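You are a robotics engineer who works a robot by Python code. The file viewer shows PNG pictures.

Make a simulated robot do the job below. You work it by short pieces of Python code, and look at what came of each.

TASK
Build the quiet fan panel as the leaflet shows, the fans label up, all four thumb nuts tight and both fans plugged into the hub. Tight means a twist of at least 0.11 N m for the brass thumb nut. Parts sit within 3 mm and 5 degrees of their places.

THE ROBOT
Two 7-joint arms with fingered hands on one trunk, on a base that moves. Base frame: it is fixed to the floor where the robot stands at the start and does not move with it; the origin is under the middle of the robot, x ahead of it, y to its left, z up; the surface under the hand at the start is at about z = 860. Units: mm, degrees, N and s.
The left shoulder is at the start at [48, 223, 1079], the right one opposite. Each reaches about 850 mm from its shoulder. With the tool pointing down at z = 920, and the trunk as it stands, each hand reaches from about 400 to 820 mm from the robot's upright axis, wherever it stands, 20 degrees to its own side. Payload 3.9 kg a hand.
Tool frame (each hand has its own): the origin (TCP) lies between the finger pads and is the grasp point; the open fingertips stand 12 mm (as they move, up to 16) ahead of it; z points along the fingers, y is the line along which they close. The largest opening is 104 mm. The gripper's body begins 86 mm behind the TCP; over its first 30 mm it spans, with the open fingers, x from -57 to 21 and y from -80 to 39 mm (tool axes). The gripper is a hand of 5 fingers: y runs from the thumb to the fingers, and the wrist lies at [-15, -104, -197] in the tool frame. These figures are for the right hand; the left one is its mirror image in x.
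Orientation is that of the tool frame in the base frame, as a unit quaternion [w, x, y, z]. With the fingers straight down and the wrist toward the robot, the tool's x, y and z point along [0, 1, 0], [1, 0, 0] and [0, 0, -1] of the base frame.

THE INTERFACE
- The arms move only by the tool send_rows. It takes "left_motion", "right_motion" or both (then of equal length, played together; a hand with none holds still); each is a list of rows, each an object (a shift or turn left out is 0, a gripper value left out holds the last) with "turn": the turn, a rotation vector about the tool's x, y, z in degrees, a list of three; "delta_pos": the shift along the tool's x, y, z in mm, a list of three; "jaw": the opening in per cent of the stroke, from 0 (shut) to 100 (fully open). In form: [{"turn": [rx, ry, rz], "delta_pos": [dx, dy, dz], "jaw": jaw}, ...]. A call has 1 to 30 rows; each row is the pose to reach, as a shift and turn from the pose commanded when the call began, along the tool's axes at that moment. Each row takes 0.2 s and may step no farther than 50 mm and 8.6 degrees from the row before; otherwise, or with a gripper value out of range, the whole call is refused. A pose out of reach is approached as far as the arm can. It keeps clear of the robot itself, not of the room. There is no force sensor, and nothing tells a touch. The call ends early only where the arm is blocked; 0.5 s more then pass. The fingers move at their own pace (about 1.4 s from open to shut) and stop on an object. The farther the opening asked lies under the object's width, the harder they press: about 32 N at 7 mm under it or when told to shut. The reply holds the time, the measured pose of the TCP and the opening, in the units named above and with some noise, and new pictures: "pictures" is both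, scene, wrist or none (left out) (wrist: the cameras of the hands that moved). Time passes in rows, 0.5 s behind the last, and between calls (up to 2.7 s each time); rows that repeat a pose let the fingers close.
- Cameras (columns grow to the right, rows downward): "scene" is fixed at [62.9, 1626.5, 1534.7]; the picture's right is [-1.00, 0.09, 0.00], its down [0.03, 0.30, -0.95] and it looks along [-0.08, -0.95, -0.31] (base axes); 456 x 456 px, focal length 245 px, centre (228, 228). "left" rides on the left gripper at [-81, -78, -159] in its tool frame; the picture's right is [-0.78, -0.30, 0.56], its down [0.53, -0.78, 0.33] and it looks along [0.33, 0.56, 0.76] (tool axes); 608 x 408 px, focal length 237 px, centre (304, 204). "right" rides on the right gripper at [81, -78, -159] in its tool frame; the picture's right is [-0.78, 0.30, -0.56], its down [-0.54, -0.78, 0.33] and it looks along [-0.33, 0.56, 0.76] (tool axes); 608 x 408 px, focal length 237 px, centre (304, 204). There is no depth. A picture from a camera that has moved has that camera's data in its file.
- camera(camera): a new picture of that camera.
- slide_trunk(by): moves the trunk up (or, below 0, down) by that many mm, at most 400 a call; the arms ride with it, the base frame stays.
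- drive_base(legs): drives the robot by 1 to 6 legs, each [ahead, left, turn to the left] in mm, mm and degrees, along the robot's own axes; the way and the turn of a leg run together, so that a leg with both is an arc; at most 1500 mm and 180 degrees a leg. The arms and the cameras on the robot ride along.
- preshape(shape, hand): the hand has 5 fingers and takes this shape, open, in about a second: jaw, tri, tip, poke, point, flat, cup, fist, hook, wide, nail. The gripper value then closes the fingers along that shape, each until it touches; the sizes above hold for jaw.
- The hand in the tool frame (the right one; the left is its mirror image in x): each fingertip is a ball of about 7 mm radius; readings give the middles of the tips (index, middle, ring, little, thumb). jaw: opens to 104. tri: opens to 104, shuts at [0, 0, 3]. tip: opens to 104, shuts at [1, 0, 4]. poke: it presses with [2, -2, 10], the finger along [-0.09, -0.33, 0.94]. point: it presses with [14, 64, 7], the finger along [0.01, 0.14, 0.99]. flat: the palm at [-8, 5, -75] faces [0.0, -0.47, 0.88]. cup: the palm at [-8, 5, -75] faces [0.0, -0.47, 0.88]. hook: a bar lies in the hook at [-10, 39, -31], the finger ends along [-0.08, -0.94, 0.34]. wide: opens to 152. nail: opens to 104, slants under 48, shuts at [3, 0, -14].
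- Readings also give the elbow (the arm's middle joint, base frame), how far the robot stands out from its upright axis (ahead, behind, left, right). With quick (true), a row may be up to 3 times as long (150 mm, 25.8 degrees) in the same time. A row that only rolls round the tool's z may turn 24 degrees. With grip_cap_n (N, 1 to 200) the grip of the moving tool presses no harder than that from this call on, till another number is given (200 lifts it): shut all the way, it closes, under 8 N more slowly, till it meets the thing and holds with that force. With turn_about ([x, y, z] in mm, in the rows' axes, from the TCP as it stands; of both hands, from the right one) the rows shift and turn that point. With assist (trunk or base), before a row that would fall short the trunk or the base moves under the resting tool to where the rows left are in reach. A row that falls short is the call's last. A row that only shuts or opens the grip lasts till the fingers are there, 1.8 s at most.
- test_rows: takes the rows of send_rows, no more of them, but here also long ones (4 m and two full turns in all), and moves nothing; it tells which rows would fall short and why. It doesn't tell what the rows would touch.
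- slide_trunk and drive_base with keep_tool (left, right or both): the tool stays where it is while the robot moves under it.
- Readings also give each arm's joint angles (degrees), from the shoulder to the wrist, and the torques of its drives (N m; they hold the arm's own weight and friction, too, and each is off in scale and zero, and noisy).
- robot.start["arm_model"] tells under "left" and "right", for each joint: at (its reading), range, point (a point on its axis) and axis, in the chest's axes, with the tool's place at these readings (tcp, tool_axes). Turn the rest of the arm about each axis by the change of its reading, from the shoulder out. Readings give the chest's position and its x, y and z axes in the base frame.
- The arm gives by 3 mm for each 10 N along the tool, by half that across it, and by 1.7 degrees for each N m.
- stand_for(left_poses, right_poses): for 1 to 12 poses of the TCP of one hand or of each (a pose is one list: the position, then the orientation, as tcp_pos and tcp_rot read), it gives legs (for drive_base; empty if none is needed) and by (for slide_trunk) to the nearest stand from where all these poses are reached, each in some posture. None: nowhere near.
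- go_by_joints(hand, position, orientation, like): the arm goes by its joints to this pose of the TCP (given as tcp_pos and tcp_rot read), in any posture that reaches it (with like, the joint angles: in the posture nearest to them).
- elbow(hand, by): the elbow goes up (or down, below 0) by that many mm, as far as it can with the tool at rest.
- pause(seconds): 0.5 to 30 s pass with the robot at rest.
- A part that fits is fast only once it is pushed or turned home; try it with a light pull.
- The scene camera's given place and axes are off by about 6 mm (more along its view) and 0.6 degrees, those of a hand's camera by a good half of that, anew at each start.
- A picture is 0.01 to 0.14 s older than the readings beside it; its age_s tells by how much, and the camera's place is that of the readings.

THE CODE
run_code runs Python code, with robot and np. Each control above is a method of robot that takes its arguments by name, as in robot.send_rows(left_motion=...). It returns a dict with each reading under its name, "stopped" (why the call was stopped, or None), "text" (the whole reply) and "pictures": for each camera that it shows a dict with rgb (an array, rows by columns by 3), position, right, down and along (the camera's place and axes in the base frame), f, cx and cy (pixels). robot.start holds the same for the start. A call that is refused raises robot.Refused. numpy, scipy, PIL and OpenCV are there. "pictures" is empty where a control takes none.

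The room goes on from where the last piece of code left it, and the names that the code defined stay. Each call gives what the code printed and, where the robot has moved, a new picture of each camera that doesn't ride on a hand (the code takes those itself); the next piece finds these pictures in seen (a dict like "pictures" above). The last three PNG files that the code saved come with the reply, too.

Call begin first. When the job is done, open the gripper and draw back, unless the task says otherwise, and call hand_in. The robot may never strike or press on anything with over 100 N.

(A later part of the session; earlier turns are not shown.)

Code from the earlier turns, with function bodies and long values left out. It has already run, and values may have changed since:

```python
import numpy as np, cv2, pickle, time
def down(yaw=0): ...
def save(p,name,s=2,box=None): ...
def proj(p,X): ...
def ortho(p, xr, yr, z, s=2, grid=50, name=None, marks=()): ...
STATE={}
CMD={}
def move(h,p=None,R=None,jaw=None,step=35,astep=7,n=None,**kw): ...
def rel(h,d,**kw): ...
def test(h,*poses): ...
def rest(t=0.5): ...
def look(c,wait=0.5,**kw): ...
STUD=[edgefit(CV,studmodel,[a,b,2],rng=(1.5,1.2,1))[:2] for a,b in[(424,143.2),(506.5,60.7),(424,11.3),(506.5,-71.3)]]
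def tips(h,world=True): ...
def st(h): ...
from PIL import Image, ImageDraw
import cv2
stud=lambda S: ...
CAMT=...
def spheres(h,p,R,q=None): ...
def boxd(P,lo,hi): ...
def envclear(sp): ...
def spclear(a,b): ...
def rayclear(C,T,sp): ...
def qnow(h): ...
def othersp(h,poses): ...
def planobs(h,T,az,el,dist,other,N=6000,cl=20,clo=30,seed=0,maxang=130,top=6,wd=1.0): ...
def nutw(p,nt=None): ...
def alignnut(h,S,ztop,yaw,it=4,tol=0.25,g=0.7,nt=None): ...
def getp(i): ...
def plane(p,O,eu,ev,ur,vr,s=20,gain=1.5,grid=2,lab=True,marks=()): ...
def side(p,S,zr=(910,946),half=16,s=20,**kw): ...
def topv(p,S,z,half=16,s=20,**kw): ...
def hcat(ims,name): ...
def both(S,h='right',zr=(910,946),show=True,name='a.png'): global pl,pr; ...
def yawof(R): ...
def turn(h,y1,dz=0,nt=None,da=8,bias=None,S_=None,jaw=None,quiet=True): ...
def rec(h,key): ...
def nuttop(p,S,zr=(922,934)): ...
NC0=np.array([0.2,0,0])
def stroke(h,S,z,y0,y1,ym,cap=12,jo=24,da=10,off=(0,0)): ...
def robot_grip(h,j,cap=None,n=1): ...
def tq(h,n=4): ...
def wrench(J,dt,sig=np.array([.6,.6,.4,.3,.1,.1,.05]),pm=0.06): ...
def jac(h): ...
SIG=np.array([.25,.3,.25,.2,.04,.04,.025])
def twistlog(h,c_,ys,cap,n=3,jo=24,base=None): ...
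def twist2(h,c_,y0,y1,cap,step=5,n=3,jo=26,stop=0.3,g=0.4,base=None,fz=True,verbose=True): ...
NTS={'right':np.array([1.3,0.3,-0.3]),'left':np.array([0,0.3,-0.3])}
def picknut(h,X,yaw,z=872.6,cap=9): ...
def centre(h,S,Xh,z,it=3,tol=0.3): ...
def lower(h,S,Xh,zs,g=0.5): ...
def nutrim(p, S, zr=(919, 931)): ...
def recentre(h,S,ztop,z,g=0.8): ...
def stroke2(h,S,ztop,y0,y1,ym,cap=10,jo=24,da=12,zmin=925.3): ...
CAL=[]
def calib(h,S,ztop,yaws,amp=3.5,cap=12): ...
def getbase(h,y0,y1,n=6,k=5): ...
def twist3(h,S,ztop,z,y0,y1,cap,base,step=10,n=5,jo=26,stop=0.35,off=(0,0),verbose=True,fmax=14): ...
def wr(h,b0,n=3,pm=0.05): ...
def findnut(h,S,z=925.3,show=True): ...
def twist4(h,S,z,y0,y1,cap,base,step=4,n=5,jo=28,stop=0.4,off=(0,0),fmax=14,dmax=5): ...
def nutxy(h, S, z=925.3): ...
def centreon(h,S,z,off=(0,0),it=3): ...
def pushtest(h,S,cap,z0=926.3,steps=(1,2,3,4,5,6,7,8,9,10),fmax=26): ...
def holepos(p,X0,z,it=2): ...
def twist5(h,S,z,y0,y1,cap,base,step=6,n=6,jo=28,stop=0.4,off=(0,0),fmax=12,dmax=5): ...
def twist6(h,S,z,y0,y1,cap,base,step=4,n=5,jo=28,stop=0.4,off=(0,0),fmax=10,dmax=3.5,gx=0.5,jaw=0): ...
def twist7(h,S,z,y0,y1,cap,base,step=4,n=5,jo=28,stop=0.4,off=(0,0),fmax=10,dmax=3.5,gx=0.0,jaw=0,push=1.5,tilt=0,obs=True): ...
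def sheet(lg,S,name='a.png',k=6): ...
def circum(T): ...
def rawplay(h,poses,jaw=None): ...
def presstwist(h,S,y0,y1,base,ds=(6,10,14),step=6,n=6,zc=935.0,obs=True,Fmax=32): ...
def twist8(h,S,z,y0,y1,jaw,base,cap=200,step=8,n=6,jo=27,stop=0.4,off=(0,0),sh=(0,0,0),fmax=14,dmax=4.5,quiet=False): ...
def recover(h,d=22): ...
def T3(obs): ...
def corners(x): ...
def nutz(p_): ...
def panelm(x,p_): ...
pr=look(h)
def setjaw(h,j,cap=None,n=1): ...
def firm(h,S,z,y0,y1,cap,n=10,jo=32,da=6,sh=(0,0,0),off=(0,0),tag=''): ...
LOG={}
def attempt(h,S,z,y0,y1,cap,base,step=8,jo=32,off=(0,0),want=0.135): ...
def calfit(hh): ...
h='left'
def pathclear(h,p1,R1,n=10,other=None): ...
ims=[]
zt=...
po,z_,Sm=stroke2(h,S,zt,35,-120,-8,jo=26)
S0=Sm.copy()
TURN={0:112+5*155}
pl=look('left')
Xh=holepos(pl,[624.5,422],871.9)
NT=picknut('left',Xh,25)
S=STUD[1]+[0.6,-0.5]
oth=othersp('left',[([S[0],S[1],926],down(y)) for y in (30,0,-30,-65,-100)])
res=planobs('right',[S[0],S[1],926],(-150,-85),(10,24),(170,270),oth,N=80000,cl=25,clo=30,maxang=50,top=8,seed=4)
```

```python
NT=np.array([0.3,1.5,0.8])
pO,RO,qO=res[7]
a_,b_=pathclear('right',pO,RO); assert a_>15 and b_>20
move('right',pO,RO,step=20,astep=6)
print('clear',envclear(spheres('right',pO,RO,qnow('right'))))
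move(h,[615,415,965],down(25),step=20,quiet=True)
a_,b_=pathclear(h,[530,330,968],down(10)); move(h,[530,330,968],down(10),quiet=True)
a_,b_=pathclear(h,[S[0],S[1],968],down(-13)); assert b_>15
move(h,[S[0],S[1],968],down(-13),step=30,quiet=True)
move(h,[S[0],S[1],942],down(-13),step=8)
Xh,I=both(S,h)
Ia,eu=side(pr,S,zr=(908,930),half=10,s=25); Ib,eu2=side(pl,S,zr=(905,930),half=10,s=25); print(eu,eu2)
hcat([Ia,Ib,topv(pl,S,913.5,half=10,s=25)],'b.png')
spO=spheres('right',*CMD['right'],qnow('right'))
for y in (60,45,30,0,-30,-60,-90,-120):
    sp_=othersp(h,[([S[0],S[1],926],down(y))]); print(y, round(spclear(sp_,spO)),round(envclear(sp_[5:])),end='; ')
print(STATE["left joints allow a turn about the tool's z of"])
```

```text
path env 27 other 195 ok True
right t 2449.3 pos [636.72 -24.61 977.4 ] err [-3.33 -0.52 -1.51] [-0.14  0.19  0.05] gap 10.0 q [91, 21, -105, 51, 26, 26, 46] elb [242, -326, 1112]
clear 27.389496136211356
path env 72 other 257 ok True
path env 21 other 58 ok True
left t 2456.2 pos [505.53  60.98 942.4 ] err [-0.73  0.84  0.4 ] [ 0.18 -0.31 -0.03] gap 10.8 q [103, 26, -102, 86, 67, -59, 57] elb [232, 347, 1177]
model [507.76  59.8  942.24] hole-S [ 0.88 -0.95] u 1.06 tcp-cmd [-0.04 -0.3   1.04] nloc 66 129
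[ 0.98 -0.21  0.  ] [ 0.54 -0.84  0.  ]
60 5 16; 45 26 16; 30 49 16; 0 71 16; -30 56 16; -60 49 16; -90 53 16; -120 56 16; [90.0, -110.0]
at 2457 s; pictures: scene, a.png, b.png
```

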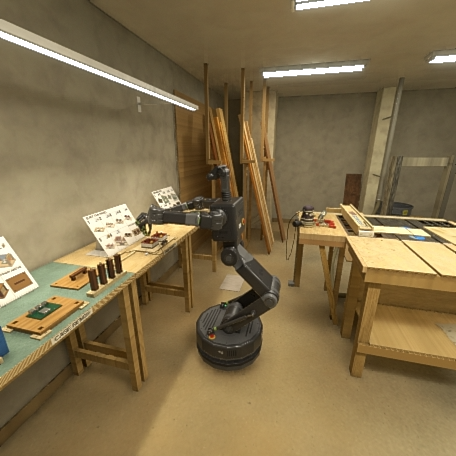

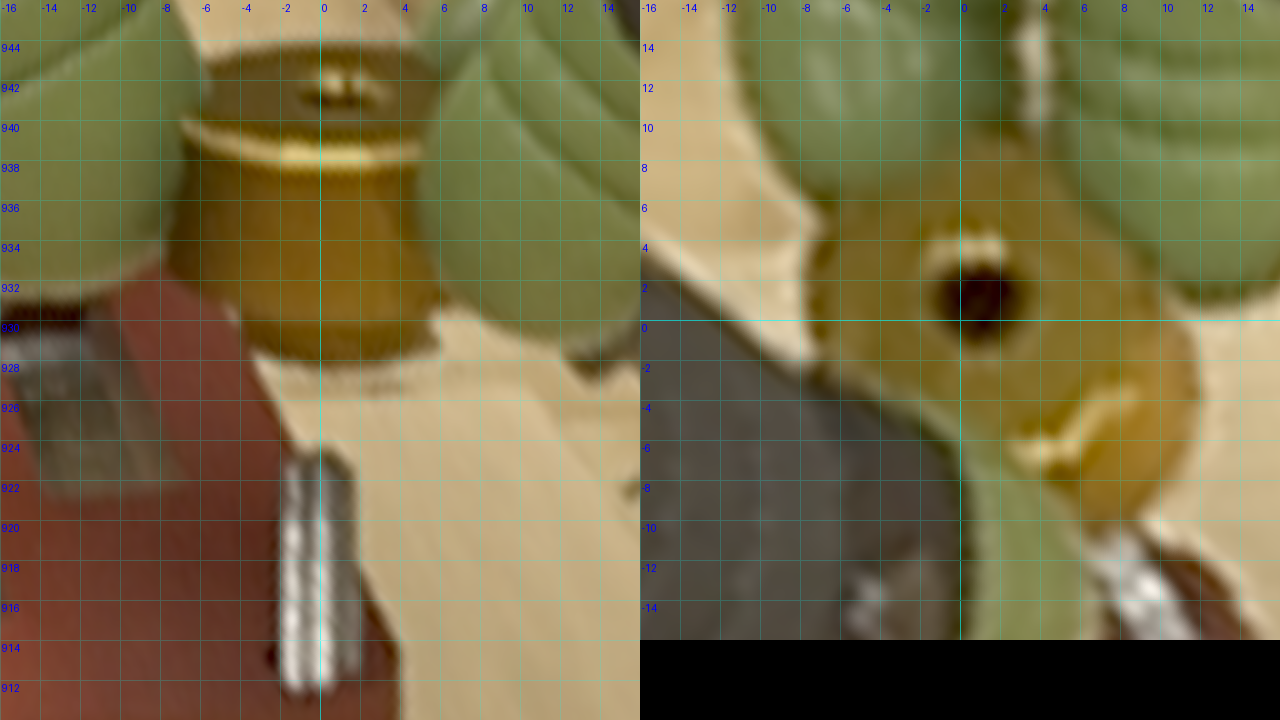

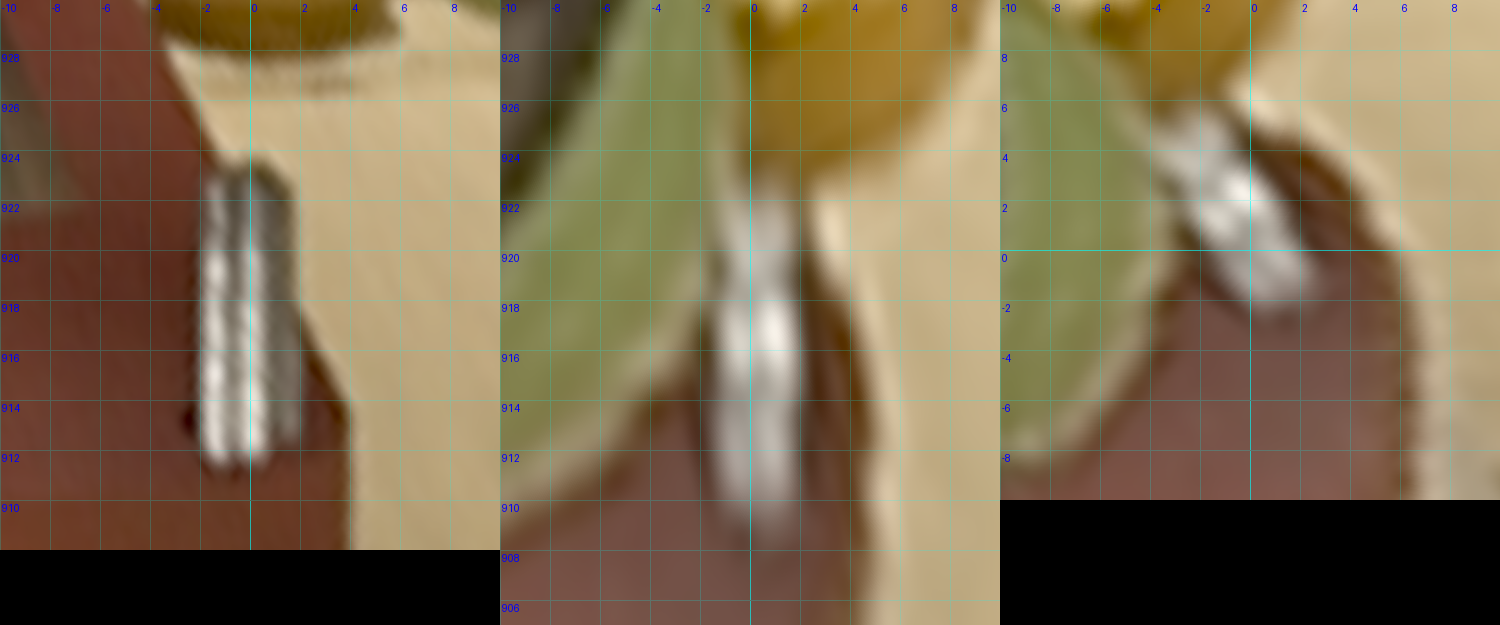

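```python
Xh=holepos(pl,S+[1.6,-0.5],941.2); print(Xh[:2]-S); NT=pl['Rt'].T@(Xh-pl['pt']); print(NT)
S=Xh[:2]-[1.14,-0.4]
Xh,ims=centre(h,S,Xh,936.3)
hcat(ims[-1:]+[topv(pl,S,Xh[2])],'a.png')
```

```text
[ 1.55 -0.54]
[0.12 1.59 1.84]
model [506.66  60.26 936.57] hole-S [-0.05 -0.28] u 0.01 tcp-cmd [-0.11 -0.02  1.06] nloc 66 128
at 2458 s; pictures: scene, a.png
```

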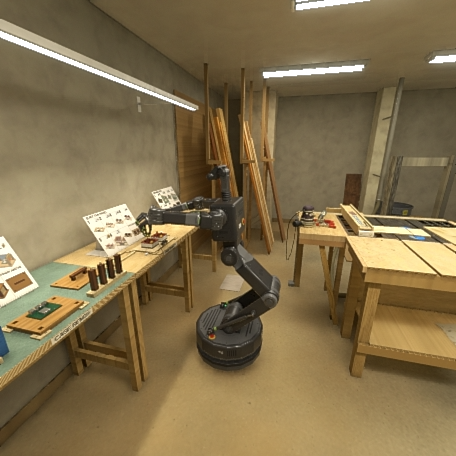

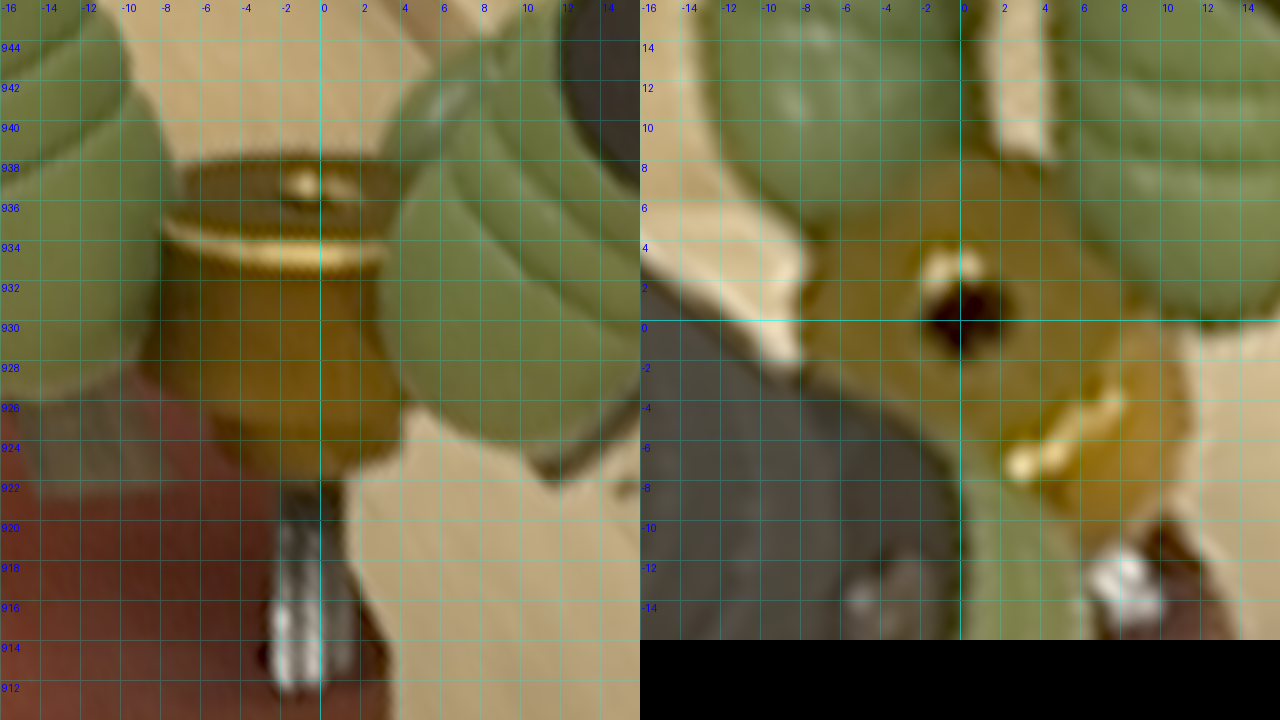

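```python
Xh,ims=lower(h,S,Xh,[934.2,931.8,929.5,927.4])
hcat([ims[0],ims[-2],ims[-1]],'a.png'); print(nutrim(pr,S))
```

```text
model [506.53  60.87 934.13] hole-S [-0.19  0.35] u -0.26 tcp-cmd [-0.26  0.45  0.99] nloc 65 126
model [506.63  60.63 931.82] hole-S [-0.09  0.09] u -0.11 tcp-cmd [-0.26  0.39  1.  ] nloc 66 124
model [507.44  60.8  929.05] hole-S [0.6  0.24] u 0.54 tcp-cmd [0.51 0.61 0.55] nloc 66 123
model [506.95  60.48 927.55] hole-S [0.16 0.18] u 0.12 tcp-cmd [0.32 0.41 0.7 ] nloc 66 126
927.7499999999923
at 2463 s; pictures: scene, a.png
```

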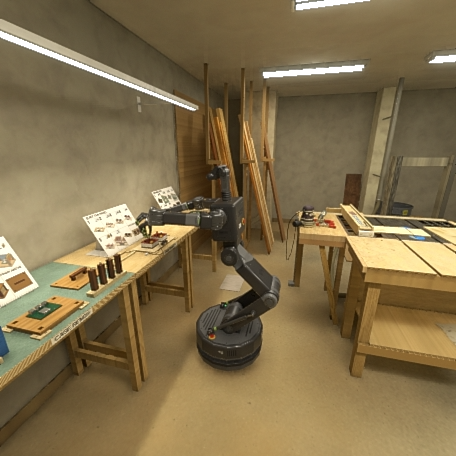

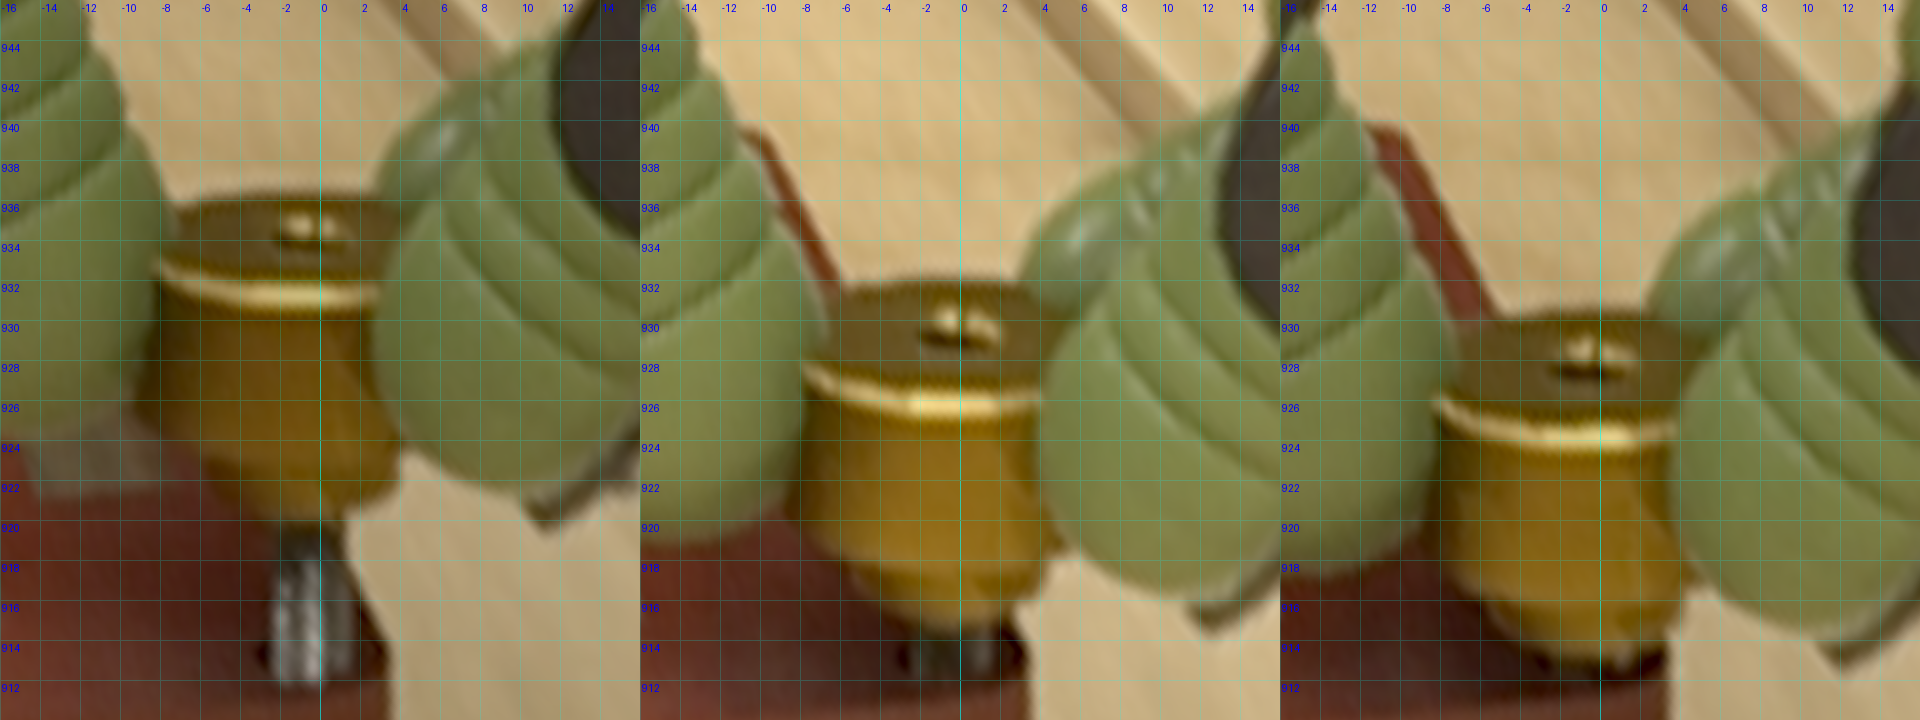

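```python
print(test(h,*[(CMD[h][0],down(y)) for y in (-40,-70,-95)]))
move(h,CMD[h][0]-[0,0,0.7],CMD[h][1],quiet=True)
turn(h,-95,nt=NC0,dz=-0.2)
robot_grip(h,26)
zt=927.6; ims=[]
for k in range(6):
    po,z_,Sm=stroke2(h,S,zt,35,-95,-13,jo=26); ims.append(side(po,Sm,zr=(908,932),half=12)[0])
    if abs(z_-zt)<0.9: zt=z_+0.2
    if np.linalg.norm(Sm-S)<2.5: S=Sm
hcat(ims[::2]+ims[-1:],'a.png'); S1=S.copy(); TURN[1]=82+6*130
```

```text
every row is in reach
left fingertips at the last pose, as now bent (base frame): [[483.0, -123.0, 925.0], [500.0, -130.0, 926.0], [519.0, -122.0, 994.0], [531.0, -127.0, 999.0], [499.0, -104.0, 926.0]]
top 927.25 S [506.2  59.9] e0 [ 1.  -1.5 -1.7] tips [ -9.6  10.8   9.1  13.8  -0.2 -16.2] -> [ -8.8  10.3   8.1  11.2  -0.2 -13.9] defl [ 0.6  1.5 -1.3]
top 927.10 S [506.1  59.9] e0 [-0.4  0.1  0.5] tips [ -7.8  11.    7.8  12.   -1.1 -13.7] -> [ -9.2   7.5   8.5  10.5  -0.8 -14. ] defl [-0.3  0.2  0. ]
top 926.85 S [506.1  59.8] e0 [ 0.1  0.2 -0.6] tips [ -8.6  11.4   9.7  11.4   0.  -13.9] -> [ -8.    9.5   9.7  11.4   0.  -13.9] defl [ 0.3 -0.3  0.2]
top 926.60 S [506.2  59.8] e0 [ 0.1 -0.8  0.3] tips [ -8.9  12.5   8.3  12.8  -1.  -13.8] -> [ -8.6  11.    8.3  12.8  -0.4 -12.4] defl [ 1.5  2.1 -0.3]
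top 926.35 S [506.3  59.7] e0 [ 0.  -0.2  0.1] tips [ -9.8  11.8   8.   13.2   0.1 -12.9] -> [ -8.9  11.5   8.8  11.8   0.1 -12.9] defl [ 0.8 -0.5  0.1]
top 926.10 S [506.4  59.8] e0 [ 0.4  0.1 -0.5] tips [ -9.   11.9   9.   12.   -1.  -13.1] -> [ -7.3  10.9   9.5  11.2  -1.  -13.1] defl [-0.2  0.2 -0.9]
at 2528 s; pictures: scene, a.png
```

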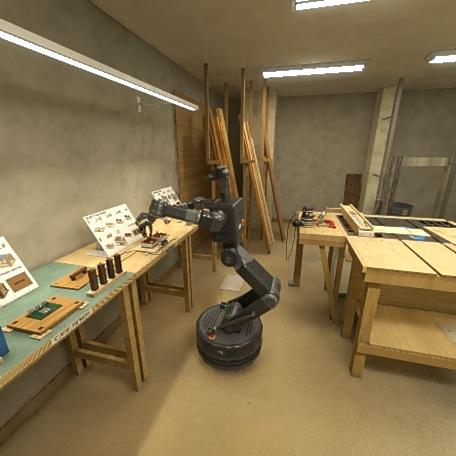

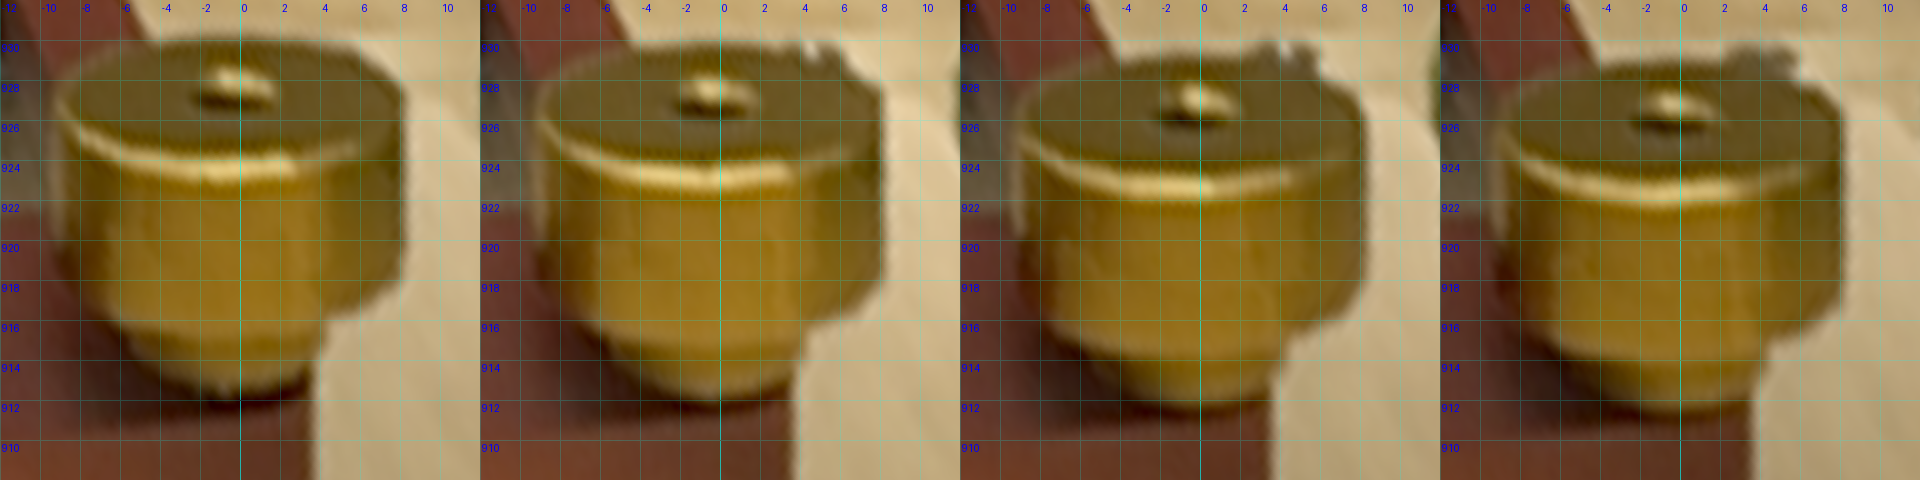

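```python
rel('left',[0,0,40],quiet=True); setjaw('left',12,200,n=2)
move('left',[450,330,1020],down(-35),quiet=True)
h='right'
pA,RA=np.array([560,-20,1000.]),down(10)
a_,b_=pathclear(h,pA,RA); assert a_>15
move(h,pA,RA,step=20,astep=6,quiet=True); setjaw(h,30,200,n=2)
S=S1.copy(); ZN=926.2
move(h,[S[0],S[1],965],down(30),quiet=True)
print(test(h,*[([S[0],S[1],927],down(y)) for y in (50,70,90,100,110)]))
spO=spheres('left',*CMD['left'],qnow('left'))
for y in (100,60,20,-20): print(y, round(spclear(othersp(h,[([S[0],S[1],926],down(y))]),spO)),end='; ')
print(STATE["right joints allow a turn about the tool's z of"]); st(h)
move(h,[S[0],S[1],944],down(30),quiet=True)
pr=look(h); S=holepos(pr,S,ZN)[:2]; print(S); hcat([topv(pr,S,ZN,half=20,s=12,grid=4)],'a.png')
```

```text
path env 27 other 218 ok True
right hand would fall short: row 5 (row 5: the arm is stretched; short by 1.0 mm and 11.0 degrees; the last pose is in reach with the trunk moved by -100.0 mm; with assist the robot looks for a place from which the rows are in reach)
right fingertips at the last pose, as now bent (base frame): [[487.0, -95.0, 923.0], [505.0, -95.0, 923.0], [521.0, -124.0, 982.0], [532.0, -125.0, 989.0], [496.0, -140.0, 924.0]]
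100 170; 60 186; 20 163; -20 90; [80.0, -60.0]
right t 2538.8 pos [506.41  58.85 963.3 ] err [-0.01 -0.94 -1.7 ] [ 0.08  0.22 -0.18] gap 31.0 q [113, 7, -114, 71, 92, -45, 39] elb [246, -245, 1225]
pic 811 loc 141 / 157 med 0.12 corr [-0.86  1.3  -0.17  0.03  0.07 -0.02]
[505.7   60.67]
at 2540 s; pictures: scene, a.png
```

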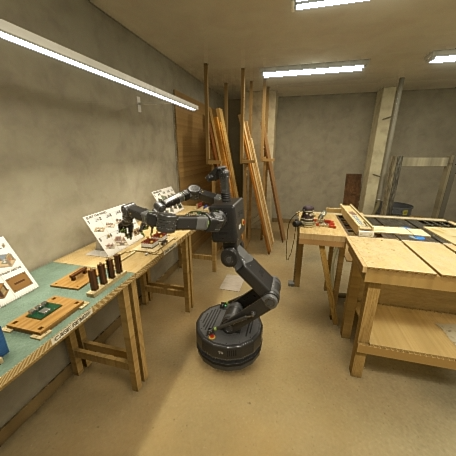

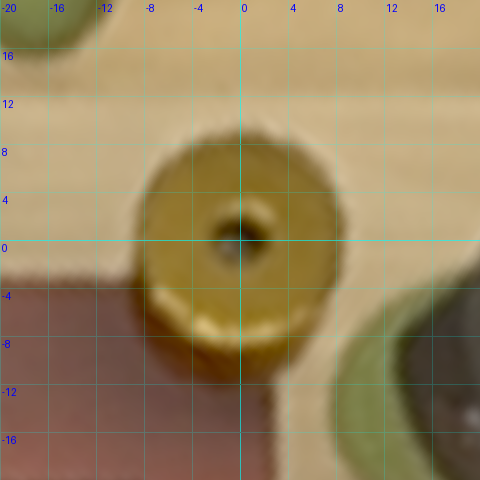

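```python
CAL2=[]
rg=np.random.default_rng(5)
def calstroke(h,S,z,y0,y1,base,cap=11,step=10,n=6,amp=5.5):
    bf=lambda y: base[0]*y*y+base[1]*y+base[2]
    if abs(yawof(CMD[h][1])-y0)>0.5: turn(h,y0,nt=NC0,da=14)
    p=look(h,verbose=False); S1=holepos(p,S,ZN)[:2]
    if np.linalg.norm(S1-S)<3: S=S1
    centreon(h,S,z); c0=CMD[h][0].copy(); setjaw(h,0,cap); out=[]
    for y in np.arange(y0-step,y1-0.1,-step):
        a=rg.uniform(0,2*np.pi); sh=np.array([np.cos(a),np.sin(a),0])*amp; yp=y+step
        rawplay(h,[(c0+down(yp-2)@sh,down(yp-2)),(c0+down(y+4)@sh,down(y+4)),(c0+down(y)@sh,down(y))])
        t=tq(h,n).mean(0); J=jac(h); w=wrench(J,t-bf(y),SIG,0.05)[0]; T=tips(h,world=False)
        p=look(h,wait=0,verbose=False); S2=holepos(p,S,ZN)[:2]
        if np.linalg.norm(S2-S)>3: S2=S
        dd=(p['pt']+p['Rt']@NTS[h]*[1,1,0])[:2]-S2; mz=w[5]+(dd[0]*w[1]-dd[1]*w[0])/1000
        CAL2.append((h,y,J,t-bf(y),dd)); out.append('%.0f,%.0f:%.2f'%(*(down(y).T@w[:3])[:2],mz))
        if T[4,1]>-7.5 or min(T[0,1],T[1,1])<4: print('abort'); break
    rawplay(h,[(c0,CMD[h][1])]); setjaw(h,30,n=2); print(' | '.join(out))
    return S,y0-y
centreon(h,S,943); centreon(h,S,926.3)
B=getbase(h,60,-10,k=6,n=10)
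for k in range(4):
    S,d_=calstroke(h,S,926.2,60,-10,B); TURN[1]+=d_
CALo=CAL; CAL=CAL2; calfit('right'); print(TURN)
```

```text
1,-6:0.06 | 1,-6:0.00 | -7,-0:-0.05 | -1,6:-0.06 | 5,0:0.00 | -4,4:-0.03 | -6,3:-0.03
5,0:-0.01 | 4,1:-0.03 | 5,-2:-0.02 | -5,-6:-0.04 | 0,6:-0.04 | -7,1:-0.01 | 6,-1:0.02
7,-6:-0.03 | 5,-9:-0.03 | -4,4:-0.04 | -7,-3:-0.07 | -4,-8:-0.05 | 5,1:-0.03 | -8,-3:-0.04
1,5:-0.00 | 5,-6:-0.01 | 4,1:-0.04 | -1,-6:-0.08 | 5,-5:-0.05 | 2,5:-0.04 | 5,-5:0.03
28 [  2.4  -0.4 -27.1] [1.1 1.2 5.5] sd 0.028
{0: 887, 1: np.float64(1142.0)}
at 2733 s; pictures: scene
```

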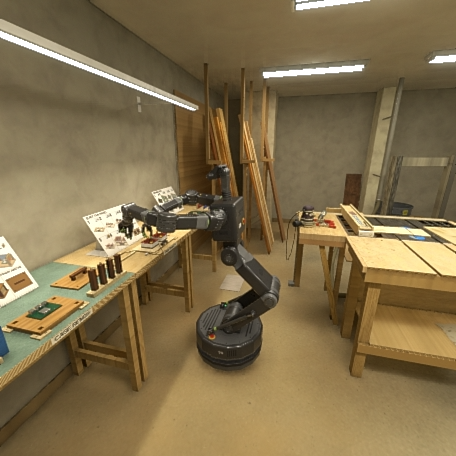

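```python
def attempt(h,S,z,y0,y1,cap,base,step=8,jo=32,off=(0,0),want=0.14):
    bf=lambda y: base[0]*y*y+base[1]*y+base[2]
    if abs(yawof(CMD[h][1])-y0)>0.5: turn(h,y0,nt=NC0,da=14)
    p=look(h,verbose=False); S1=holepos(p,S,ZN)[:2]
    if np.linalg.norm(S1-S)<3: S=S1
    centreon(h,S,z,off); c0=CMD[h][0].copy(); setjaw(h,0,cap); ms=[]; ok=False; why='end'; conf=[]; sg=1 if h=='right' else -1; tx=[]
    for y in np.arange(y0-2*step,y1-0.1,-step):
        yp=yawof(CMD[h][1]); rawplay(h,[(c0,down(v)) for v in np.linspace(yp,y,int(round((yp-y)/4))+1)[1:]])
        T=tips(h,world=False); tx.append(T[4,0])
        if T[4,1]>-7.5 or sg*T[4,0]>4.5: why='thumb off'; break
        if min(T[0,1],T[1,1])<4: why='wedged'; break
        t=np.r_[[STATE[h+'_joint torques']],tq(h,2)].mean(0); J=jac(h); w=wrench(J,t-bf(y),SIG,0.05)[0]; ms.append(w[5]-0.003*(down(y).T@w[:3])[0])
        if np.hypot(*w[:2])>10: why='side force'; break
        if ms[-1]<-0.15 or (len(ms)>1 and np.mean(ms[-2:])<-0.12):
            w=wrench(J,tq(h,12).mean(0)-bf(y),SIG,0.05)[0]; T=tips(h,world=False)
            p=look(h,wait=0,verbose=False); S2=holepos(p,S,ZN)[:2]
            if np.linalg.norm(S2-S)>3: S2=S
            Ft=p['Rt'].T@w[:3]; dd=(p['pt']+p['Rt']@NTS[h]*[1,1,0])[:2]-S2; mz=w[5]+(dd[0]*w[1]-dd[1]*w[0])/1000-0.003*Ft[0]; conf.append('%.3f(F %.0f,%.0f,%.0f)'%(mz,*Ft))
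            if mz<-want and T[4,1]<-7.5 and sg*T[4,0]<4.5: ok=True; why='OK'; break
    setjaw(h,jo,n=2)
    rel_=wrench(jac(h),tq(h,10).mean(0)-bf(y),SIG,0.05)[0][5] if ok else np.nan
    print('cap',cap,why,'y %.0f'%y,np.round(ms,2),conf,'released %.3f'%rel_,'thumb x',np.round(tx,0))
    return S,ok
ZN=925.4
B=getbase(h,70,-10,k=6,n=10)
for k in range(7):
    S,ok=attempt(h,S,925.4,70,-10,(12,12,12,13,14,14,15)[k],B)
    if ok: break
```

```text
cap 12 end y -10 [-0.04  0.05 -0.04 -0.03 -0.07 -0.06  0.01  0.03 -0.03] [] released nan thumb x [-0. -0. -0. -0. -0. -0. -0. -0. -0.]
cap 12 end y -10 [-0.05 -0.03 -0.04 -0.02 -0.05 -0.02 -0.01 -0.02 -0.01] [] released nan thumb x [-1.  1.  0. -0. -1. -1.  0.  1. -0.]
cap 12 end y -10 [-0.05 -0.   -0.04 -0.07 -0.06 -0.06 -0.05 -0.03  0.01] [] released nan thumb x [-1.  0. -0.  0. -0.  0. -1.  1.  0.]
cap 13 end y -10 [-0.06 -0.03 -0.03 -0.06 -0.08 -0.07 -0.11 -0.08 -0.08] [] released nan thumb x [-2. -2.  0. -1. -1. -1. -1.  0.  0.]
cap 14 end y -10 [-0.12 -0.13 -0.12 -0.12 -0.06 -0.11 -0.11 -0.05 -0.09] ['-0.070(F -4,-1,-0)', '-0.091(F -2,-1,-0)', '-0.078(F -0,2,-2)'] released nan thumb x [-1.  0. -1. -0. -2. -2. -0. -0.  1.]
cap 14 end y -10 [-0.16 -0.04 -0.09 -0.12 -0.17 -0.16  0.04  0.01 -0.08] ['-0.047(F -3,1,0)', '-0.105(F -4,0,0)', '-0.058(F -5,-2,0)'] released nan thumb x [-1. -1. -2. -1.  1. -2. -0. -2. -3.]
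cap 15 thumb off y 38 [-0.08 -0.14] [] released nan thumb x [-2. -1.  6.]
at 2974 s; pictures: scene
```

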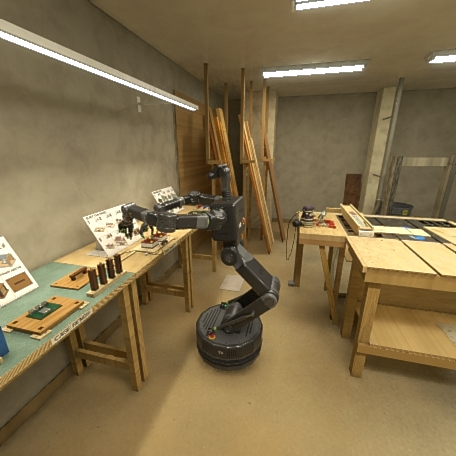

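```python
def brisk(h,S,z,y0,y1,cap,base,da=15,jo=32,off=(0,0),n=5,tag=''):
    bf=lambda y: base[0]*y*y+base[1]*y+base[2]
    if abs(yawof(CMD[h][1])-y0)>0.5: turn(h,y0,nt=NC0,da=14)
    p=look(h,verbose=False); S1=holepos(p,S,ZN)[:2]
    if np.linalg.norm(S1-S)<3: S=S1
    centreon(h,S,z,off); c0=CMD[h][0].copy(); setjaw(h,0,cap); T0=tips(h,world=False)[[0,1,4],:2].ravel()
    k=int(np.ceil(abs(y1-y0)/da)); rawplay(h,[(c0,down(y)) for y in np.linspace(y0,y1,k+1)[1:]])
    T=tips(h,world=False); ts=np.r_[[STATE[h+'_joint torques']],tq(h,n)]; J=jac(h); T2=tips(h,world=False)
    p=look(h,wait=0,verbose=False); S2=holepos(p,S,ZN)[:2]
    if np.linalg.norm(S2-S)>3: S2=S
    dd=(p['pt']+p['Rt']@NTS[h]*[1,1,0])[:2]-S2
    def mzf(t):
        w=wrench(J,t-bf(y1),SIG,0.05)[0]; Ft=p['Rt'].T@w[:3]; return w[5]+(dd[0]*w[1]-dd[1]*w[0])/1000-0.003*Ft[0],Ft
    m=[mzf(t)[0] for t in ts]; mz,Ft=mzf(ts.mean(0)); clean=T2[4,1]<-7.5 and T2[4,0]<4.5 and min(T2[0,1],T2[1,1])>3
    setjaw(h,jo,n=2)
    print(tag,'cap',cap,'Mz %.3f'%mz,np.round(m,2),'F',Ft.round(0),'clean' if clean else 'OFF',T[[0,1,4],:2].ravel(),'thumb later',T2[4,:2])
    return S,mz,clean,m
for k in range(6):
    S,mz,clean,m=brisk(h,S,925.2,65,20,14,B)
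```

```text
cap 14 Mz -0.101 [-0.21 -0.06 -0.12 -0.09 -0.08 -0.04] F [-4. -0. -0.] clean [  8.6   9.4  -8.3  13.3  -1.  -13.1] thumb later [  0.2 -13.1]
 cap 14 Mz -0.137 [-0.06 -0.06 -0.11 -0.16 -0.24 -0.2 ] F [-3. -1.  1.] clean [  9.6   7.1  -9.3  10.8  -2.7 -12.2] thumb later [  1.4 -14.1]
 cap 14 Mz -0.146 [-0.15 -0.14 -0.12 -0.15 -0.12 -0.19] F [-7.  2. -2.] clean [  9.6   5.3  -8.3  13.2  -2.2 -13.2] thumb later [ -1.7 -11.7]
 cap 14 Mz -0.113 [-0.12 -0.09 -0.08 -0.13 -0.07 -0.19] F [-4.  0.  1.] clean [  8.8   9.4  -9.4  10.6  -0.8 -12.9] thumb later [ -0.5 -13.5]
 cap 14 Mz -0.138 [-0.23 -0.12 -0.12 -0.06 -0.16 -0.14] F [-4. -2. -0.] clean [  8.7   7.5  -8.9  12.2  -2.2 -12.9] thumb later [ -0.3 -13.4]
 cap 14 Mz -0.101 [-0.14 -0.09 -0.06 -0.09 -0.12 -0.11] F [-6.  2. -0.] clean [  8.9   6.5 -10.5  11.8  -0.9 -11.4] thumb later [  0.1 -12.4]
at 3042 s; pictures: scene
```

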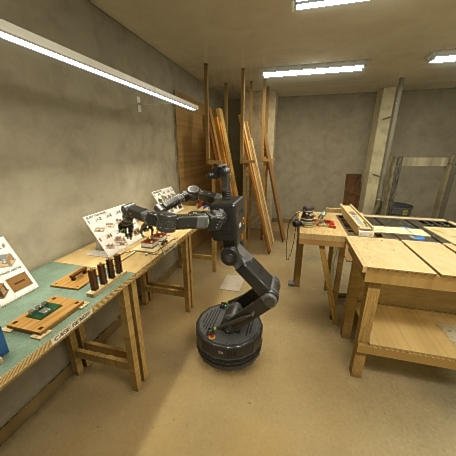

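```python
M_=[]
for cap in (16,16,17,17,18,18):
    S,mz,clean,m=brisk(h,S,925.2,65,20,cap,B,da=23,n=3,off=(0.4,0)); M_.append(m)
print(np.mean(M_,0).round(3),np.mean(M_).round(3))
```

```text
cap 16 Mz -0.126 [-0.12 -0.08 -0.12 -0.18] F [-7.  2.  0.] clean [  8.9   6.7  -9.3  11.5  -1.7 -12.7] thumb later [ -0.4 -11.7]
 cap 16 Mz -0.121 [-0.2  -0.09 -0.13 -0.07] F [-4.  1. -1.] clean [ 10.    8.   -9.6  11.6  -6.4 -12.2] thumb later [ -0.6 -13.3]
 cap 17 Mz -0.174 [-0.29 -0.08 -0.15 -0.18] F [-2.  2. -0.] clean [  8.8   7.6  -8.8  12.8  -5.1 -11.4] thumb later [ -3.8 -12.8]
 cap 17 Mz -0.151 [-0.15 -0.14 -0.14 -0.18] F [ 1.  0. -2.] clean [ 10.3   9.2  -9.2  11.7  -3.9 -12.5] thumb later [ -2.2 -12.6]
 cap 18 Mz -0.215 [-0.27 -0.15 -0.3  -0.14] F [-2. -0. -3.] clean [  8.6   9.4  -8.9  12.4  -4.  -13. ] thumb later [ -1.5 -12. ]
 cap 18 Mz -0.158 [-0.22 -0.09 -0.15 -0.18] F [-1.  0. -3.] clean [ 10.2  10.3 -10.2  11.4  -2.8 -12. ] thumb later [ -2. -12.]
[-0.21 -0.1  -0.16 -0.15] -0.158
at 3099 s; pictures: scene
```

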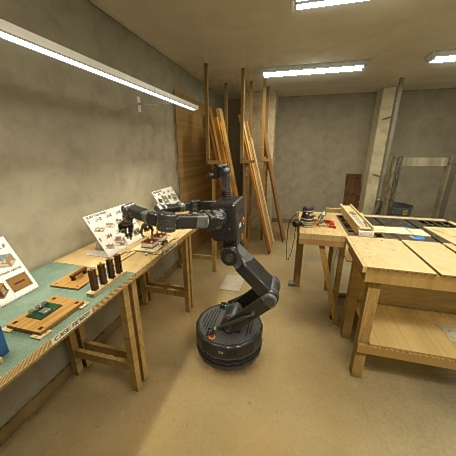

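```python
def control(h,y0,y1,base,reps=3,n=3):
    bf=lambda y: base[0]*y*y+base[1]*y+base[2]; M=[]
    for r_ in range(reps):
        turn(h,y0,nt=NC0,da=14); c0=CMD[h][0].copy(); rest(1.0); rawplay(h,[(c0,down(y)) for y in np.linspace(y0,y1,3)[1:]])
        ts=np.r_[[STATE[h+'_joint torques']],tq(h,n)]; J=jac(h); M.append([wrench(J,t-bf(y1),SIG,0.05)[0][5] for t in ts])
    print('control',np.mean(M,0).round(3),'mean %.3f'%np.mean(M)); return np.mean(M)
control(h,65,20,B,reps=4)
S1=S.copy()
rel(h,[0,0,35],quiet=True)
S=S0.copy(); ZN=926.2
move('left',[450,390,1030],down(-35),quiet=True)
a_,b_=pathclear(h,[S[0],S[1],962],down(30)); assert b_>25
move(h,[S[0],S[1],962],down(30),quiet=True)
print(test(h,*[([S[0],S[1],927],down(y)) for y in (50,70,90,100,110)]))
spO=spheres('left',*CMD['left'],qnow('left'))
for y in (100,60,20,-10): print(y, round(spclear(othersp(h,[([S[0],S[1],926],down(y))]),spO)),end='; ')
print(STATE["right joints allow a turn about the tool's z of"]); st(h)
move(h,[S[0],S[1],944],down(30),quiet=True)
pr=look(h); S=holepos(pr,S,ZN)[:2]; print(S); hcat([topv(pr,S,ZN,half=20,s=12,grid=4)],'a.png')
```

```text
control [-0.1   0.   -0.06 -0.03] mean -0.047
path env 14 other 145 ok True
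every row is in reach
right fingertips at the last pose, as now bent (base frame): [[437.0, 11.0, 922.0], [455.0, 12.0, 922.0], [471.0, -19.0, 982.0], [482.0, -20.0, 988.0], [446.0, -37.0, 923.0]]
100 154; 60 165; 20 141; -10 103; [70.0, -90.0]
right t 3121.1 pos [421.86 144.39 960.4 ] err [-2.29  2.38 -1.6 ] [-0.08 -0.22  0.14] gap 32.9 q [87, 1, -78, 80, 54, -75, 48] elb [252, -213, 1107]
pic 937 loc 129 / 135 med 0.11 corr [ 0.44  0.96  0.16  0.11 -0.04 -0.03]
[423.43 143.14]
at 3122 s; pictures: scene, a.png
```

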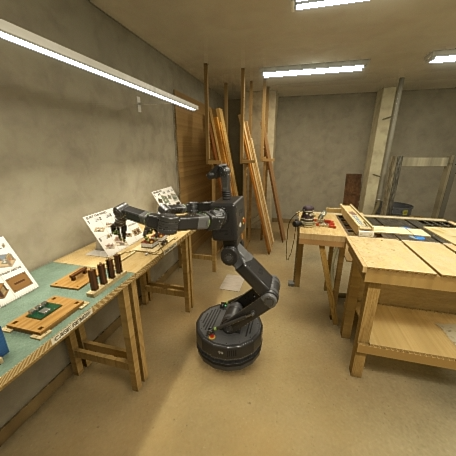

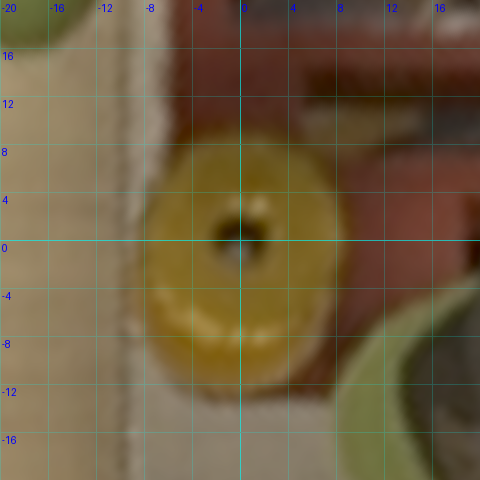

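```python
def brisk(h,S,z,y0,y1,cap,da=23,jo=32,off=(0.4,0),n=4,nb=8,tag=''):
    if abs(yawof(CMD[h][1])-y0)>0.5: turn(h,y0,nt=NC0,da=14)
    p=look(h,verbose=False); S1=holepos(p,S,ZN)[:2]
    if np.linalg.norm(S1-S)<3: S=S1
    centreon(h,S,z,off); c0=CMD[h][0].copy(); setjaw(h,0,cap)
    k=int(np.ceil(abs(y1-y0)/da)); rawplay(h,[(c0,down(y)) for y in np.linspace(y0,y1,k+1)[1:]])
    T=tips(h,world=False); ts=tq(h,n); J=jac(h); T2=tips(h,world=False)
    p=look(h,wait=0,verbose=False); S2=holepos(p,S,ZN)[:2]
    if np.linalg.norm(S2-S)>3: S2=S
    dd=(p['pt']+p['Rt']@NTS[h]*[1,1,0])[:2]-S2
    setjaw(h,jo,n=2); b=tq(h,nb).mean(0)
    def mzf(t):
        w=wrench(J,t-b,SIG,0.05)[0]; Ft=p['Rt'].T@w[:3]; return w[5]+(dd[0]*w[1]-dd[1]*w[0])/1000-0.003*Ft[0],Ft
    m=[mzf(t)[0] for t in ts]; mz,Ft=mzf(ts.mean(0)); clean=T2[4,1]<-7.5 and T2[4,0]<4.5 and min(T2[0,1],T2[1,1])>3
    print(tag,'cap',cap,'Mz %.3f'%mz,np.round(m,2),'F',Ft.round(0),'clean' if clean else 'OFF',T[[0,1,4],:2].ravel(),'thumb later',T2[4,:2])
    return S,mz,clean,m
centreon(h,S,943); centreon(h,S,926.2)
for k in range(6):
    ZN=926.1-0.18*k
    S,mz,clean,m=brisk(h,S,max(925.3,ZN),85,-5,11,da=12,off=(0,0)); TURN[0]+=90
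print(TURN)
```

```text
cap 11 Mz -0.012 [ 0.02  0.03 -0.04 -0.06] F [-2. -1. -2.] clean [  9.5  10.2  -8.3  10.    1.  -14.1] thumb later [  0.8 -12.7]
 cap 11 Mz 0.094 [0.12 0.11 0.13 0.01] F [-1.  2. -2.] clean [  7.6  11.3  -8.9  10.9   0.  -13.4] thumb later [  0.  -13.4]
 cap 11 Mz -0.032 [-0.05  0.03 -0.04 -0.07] F [0. 1. 1.] clean [  8.6  12.3  -8.7  10.4  -1.1 -12.7] thumb later [  0.3 -12.9]
 cap 11 Mz -0.010 [ 0.01 -0.02  0.01 -0.04] F [-3.  0.  1.] clean [  9.1   9.9  -9.3   9.6   0.  -12.6] thumb later [  0.  -12.6]
 cap 11 Mz -0.034 [ 0.07 -0.07 -0.1  -0.04] F [-1.  0. -1.] clean [  8.3  10.4  -9.3   9.2  -0.5 -14.1] thumb later [  0.1 -13.1]
 cap 11 Mz -0.078 [-0.03 -0.12 -0.08 -0.09] F [ 0.  3. -2.] clean [  9.   11.1  -8.2  11.   -1.4 -12.2] thumb later [ -0.2 -13.5]
{0: 1427, 1: np.float64(1142.0)}
at 3222 s; pictures: scene
```

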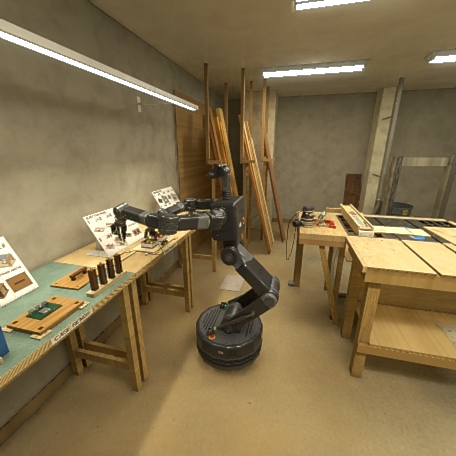

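```python
ZN=925.1; LOG[0]=[]
for cap in (14,16,18,18,20,20,22,22):
    S,mz,clean,m=brisk(h,S,925.0,80,34,cap,n=6,nb=10); LOG[0].append((cap,round(mz,3),clean))
```

```text
cap 14 Mz -0.101 [-0.02 -0.16 -0.16 -0.06 -0.16 -0.04] F [ 1.  2. -1.] clean [  9.1  11.3  -9.9   9.6  -1.2 -11.2] thumb later [ -0.3 -12.4]
 cap 16 Mz -0.069 [-0.04 -0.07 -0.07 -0.13 -0.02 -0.08] F [-2.  6.  1.] clean [  9.    9.3  -9.1  11.7  -3.6 -13.4] thumb later [ -1.1 -12.3]
 cap 18 Mz -0.063 [-0.1  -0.12 -0.04 -0.04  0.   -0.07] F [-1.  2. -2.] clean [ 10.1   7.7  -8.9  11.1  -4.7 -11.8] thumb later [  1.1 -13.4]
 cap 18 Mz -0.090 [-0.04 -0.11 -0.11  0.02 -0.11 -0.19] F [-2. -1. -1.] clean [  9.1   9.2  -7.2  11.   -2.5 -13.1] thumb later [ -0.3 -12.7]
 cap 20 Mz -0.044 [-0.09 -0.07 -0.18  0.03  0.07 -0.03] F [-5. -5. -2.] OFF [  9.5   9.   -9.1  11.8  -6.2 -11. ] thumb later [12.6  3.3]
 cap 20 Mz -0.068 [-0.08 -0.07 -0.09 -0.05 -0.08 -0.04] F [ 2.  1. -1.] clean [  8.5   9.6  -9.1  10.9  -6.2 -11.8] thumb later [ -0.6 -11. ]
 cap 22 Mz -0.105 [-0.06 -0.08 -0.09 -0.14 -0.1  -0.15] F [ 1.  2. -1.] clean [  8.5   2.8 -11.5  11.7  -6.8 -12.3] thumb later [ -0.1 -11.5]
 cap 22 Mz -0.119 [-0.05 -0.08 -0.16 -0.05 -0.17 -0.2 ] F [ 1.  3. -1.] clean [ 10.1  10.  -10.5   9.7  -3.8 -11.7] thumb later [  0.4 -11.3]
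at 3351 s; pictures: scene
```

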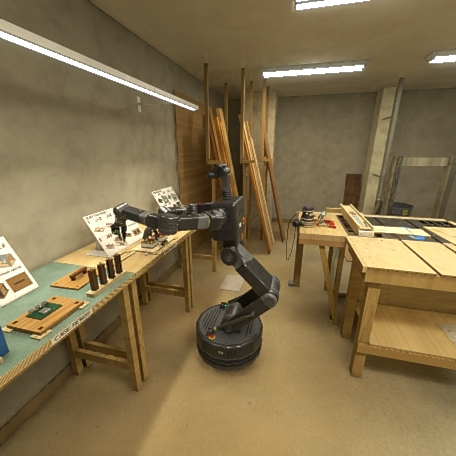

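```python
S0=S.copy()
rel(h,[0,0,35],quiet=True)
move(h,[470,-40,1000],down(20),quiet=True)
oth=spheres('right',*CMD['right'],qnow('right'))
res=planobs('left',[S0[0],S0[1],924],(90,200),(25,60),(62,95),oth,N=60000,cl=12,clo=30,maxang=110,top=10,seed=6,wd=2.0)
```

```text
0 p [570. 203. 919.] z [ 0.66  0.04 -0.75] D 62 az 146 el 42 uv 240 -31 ang 42 q [ 75.  49. -86.  93.   3. -28.  57.] cl 26 176 elb [ 152.  459. 1066.]
1 p [573. 181. 917.] z [ 0.59  0.16 -0.79] D 63 az 159 el 56 uv 221 -3 ang 38 q [  92.   43. -103.   89.   28.  -28.   35.] cl 24 139 elb [ 186.  434. 1124.]
2 p [577. 173. 928.] z [ 0.64  0.17 -0.75] D 62 az 167 el 56 uv 237 19 ang 43 q [  91.   43. -102.   90.   23.  -29.   35.] cl 27 126 elb [ 187.  432. 1122.]
3 p [556. 221. 925.] z [ 0.58  0.31 -0.75] D 63 az 174 el 49 uv 206 -9 ang 42 q [  93.   46. -106.   98.   11.  -46.   57.] cl 32 160 elb [ 175.  446. 1128.]
4 p [558. 222. 916.] z [ 0.48  0.53 -0.69] D 62 az 165 el 50 uv 146 -113 ang 47 q [ 104.   36. -118.   91.   37.  -47.   25.] cl 23 126 elb [ 205.  405. 1177.]
5 p [561. 204. 909.] z [ 0.43  0.56 -0.71] D 62 az 193 el 60 uv 169 -40 ang 47 q [ 106.   31. -120.   86.   49.  -47.   17.] cl 16 108 elb [ 219.  377. 1188.]
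6 p [527. 256. 908.] z [ 0.24  0.7  -0.67] D 62 az 185 el 51 uv 108 -115 ang 48 q [ 108.   31. -124.   90.   48.  -61.   28.] cl 15 106 elb [ 215.  382. 1199.]
7 p [569. 196. 936.] z [ 0.73  0.14 -0.67] D 62 az 151 el 34 uv 187 -68 ang 48 q [ 80.  49. -91.  95.   2. -30.  47.] cl 34 150 elb [ 159.  457. 1083.]
8 p [569. 156. 931.] z [ 0.71  0.09 -0.7 ] D 62 az 163 el 40 uv 155 9 ang 48 q [ 85.  45. -94.  92.  18. -24.  30.] cl 17 112 elb [ 177.  441. 1097.]
9 p [561. 189. 906.] z [ 0.65  0.04 -0.76] D 64 az 152 el 29 uv 125 -52 ang 41 q [ 77.  49. -88.  93.  10. -24.  47.] cl 13 160 elb [ 155.  458. 1071.]
2618 cands
at 3354 s; pictures: scene
```

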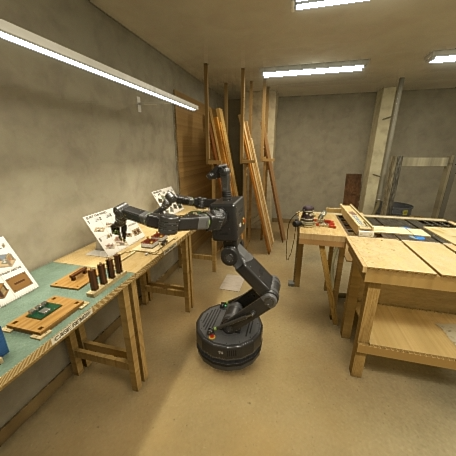

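```python
pC,RC,qC=res[7]
C_=pC+RC@CAMT['left'][0]; v_=C_-np.array([S0[0],S0[1],924]); v_/=np.linalg.norm(v_); pC=pC+13*v_
pM=pC+[-20,60,60]
a_,b_=pathclear('left',pM,RC); assert a_>20
move('left',pM,RC,quiet=True,astep=7)
a_,b_=pathclear('left',pC,RC); assert a_>20
move('left',pC,RC,step=15,quiet=True)
def avgpic(c,n=6):
    ps=[look(c,wait=0.5,verbose=False) for k in range(n)]; p=dict(ps[-1]); p['rgb']=np.mean([q['rgb'].astype(np.float32) for q in ps],0); return p
pa=avgpic('left'); print(pa['nloc'],pa['position'])
def crop(p,X,half,s,contrast=1.0):
    uv=np.array(proj(p,np.array([X],float)))[0]; M=np.array([[s,0,-(uv[0]-half)*s],[0,s,-(uv[1]-half)*s]],np.float32)
    o=cv2.warpAffine(p['rgb'].astype(np.float32),M,(2*half*s,2*half*s),flags=cv2.INTER_CUBIC)
    if contrast!=1: b=cv2.GaussianBlur(o,(0,0),5*s); o=b+(o-b)*contrast
    return Image.fromarray(np.clip(o*1.3,0,255).astype(np.uint8))
hcat([crop(pa,[S0[0],S0[1],920],55,7),crop(pa,[S0[0],S0[1],920],55,7,5)],'a.png')
```

```text
path env 103 other 202 ok True
path env 46 other 153 ok True
98 [365.81 174.76 963.79]
at 3360 s; pictures: scene, a.png
```

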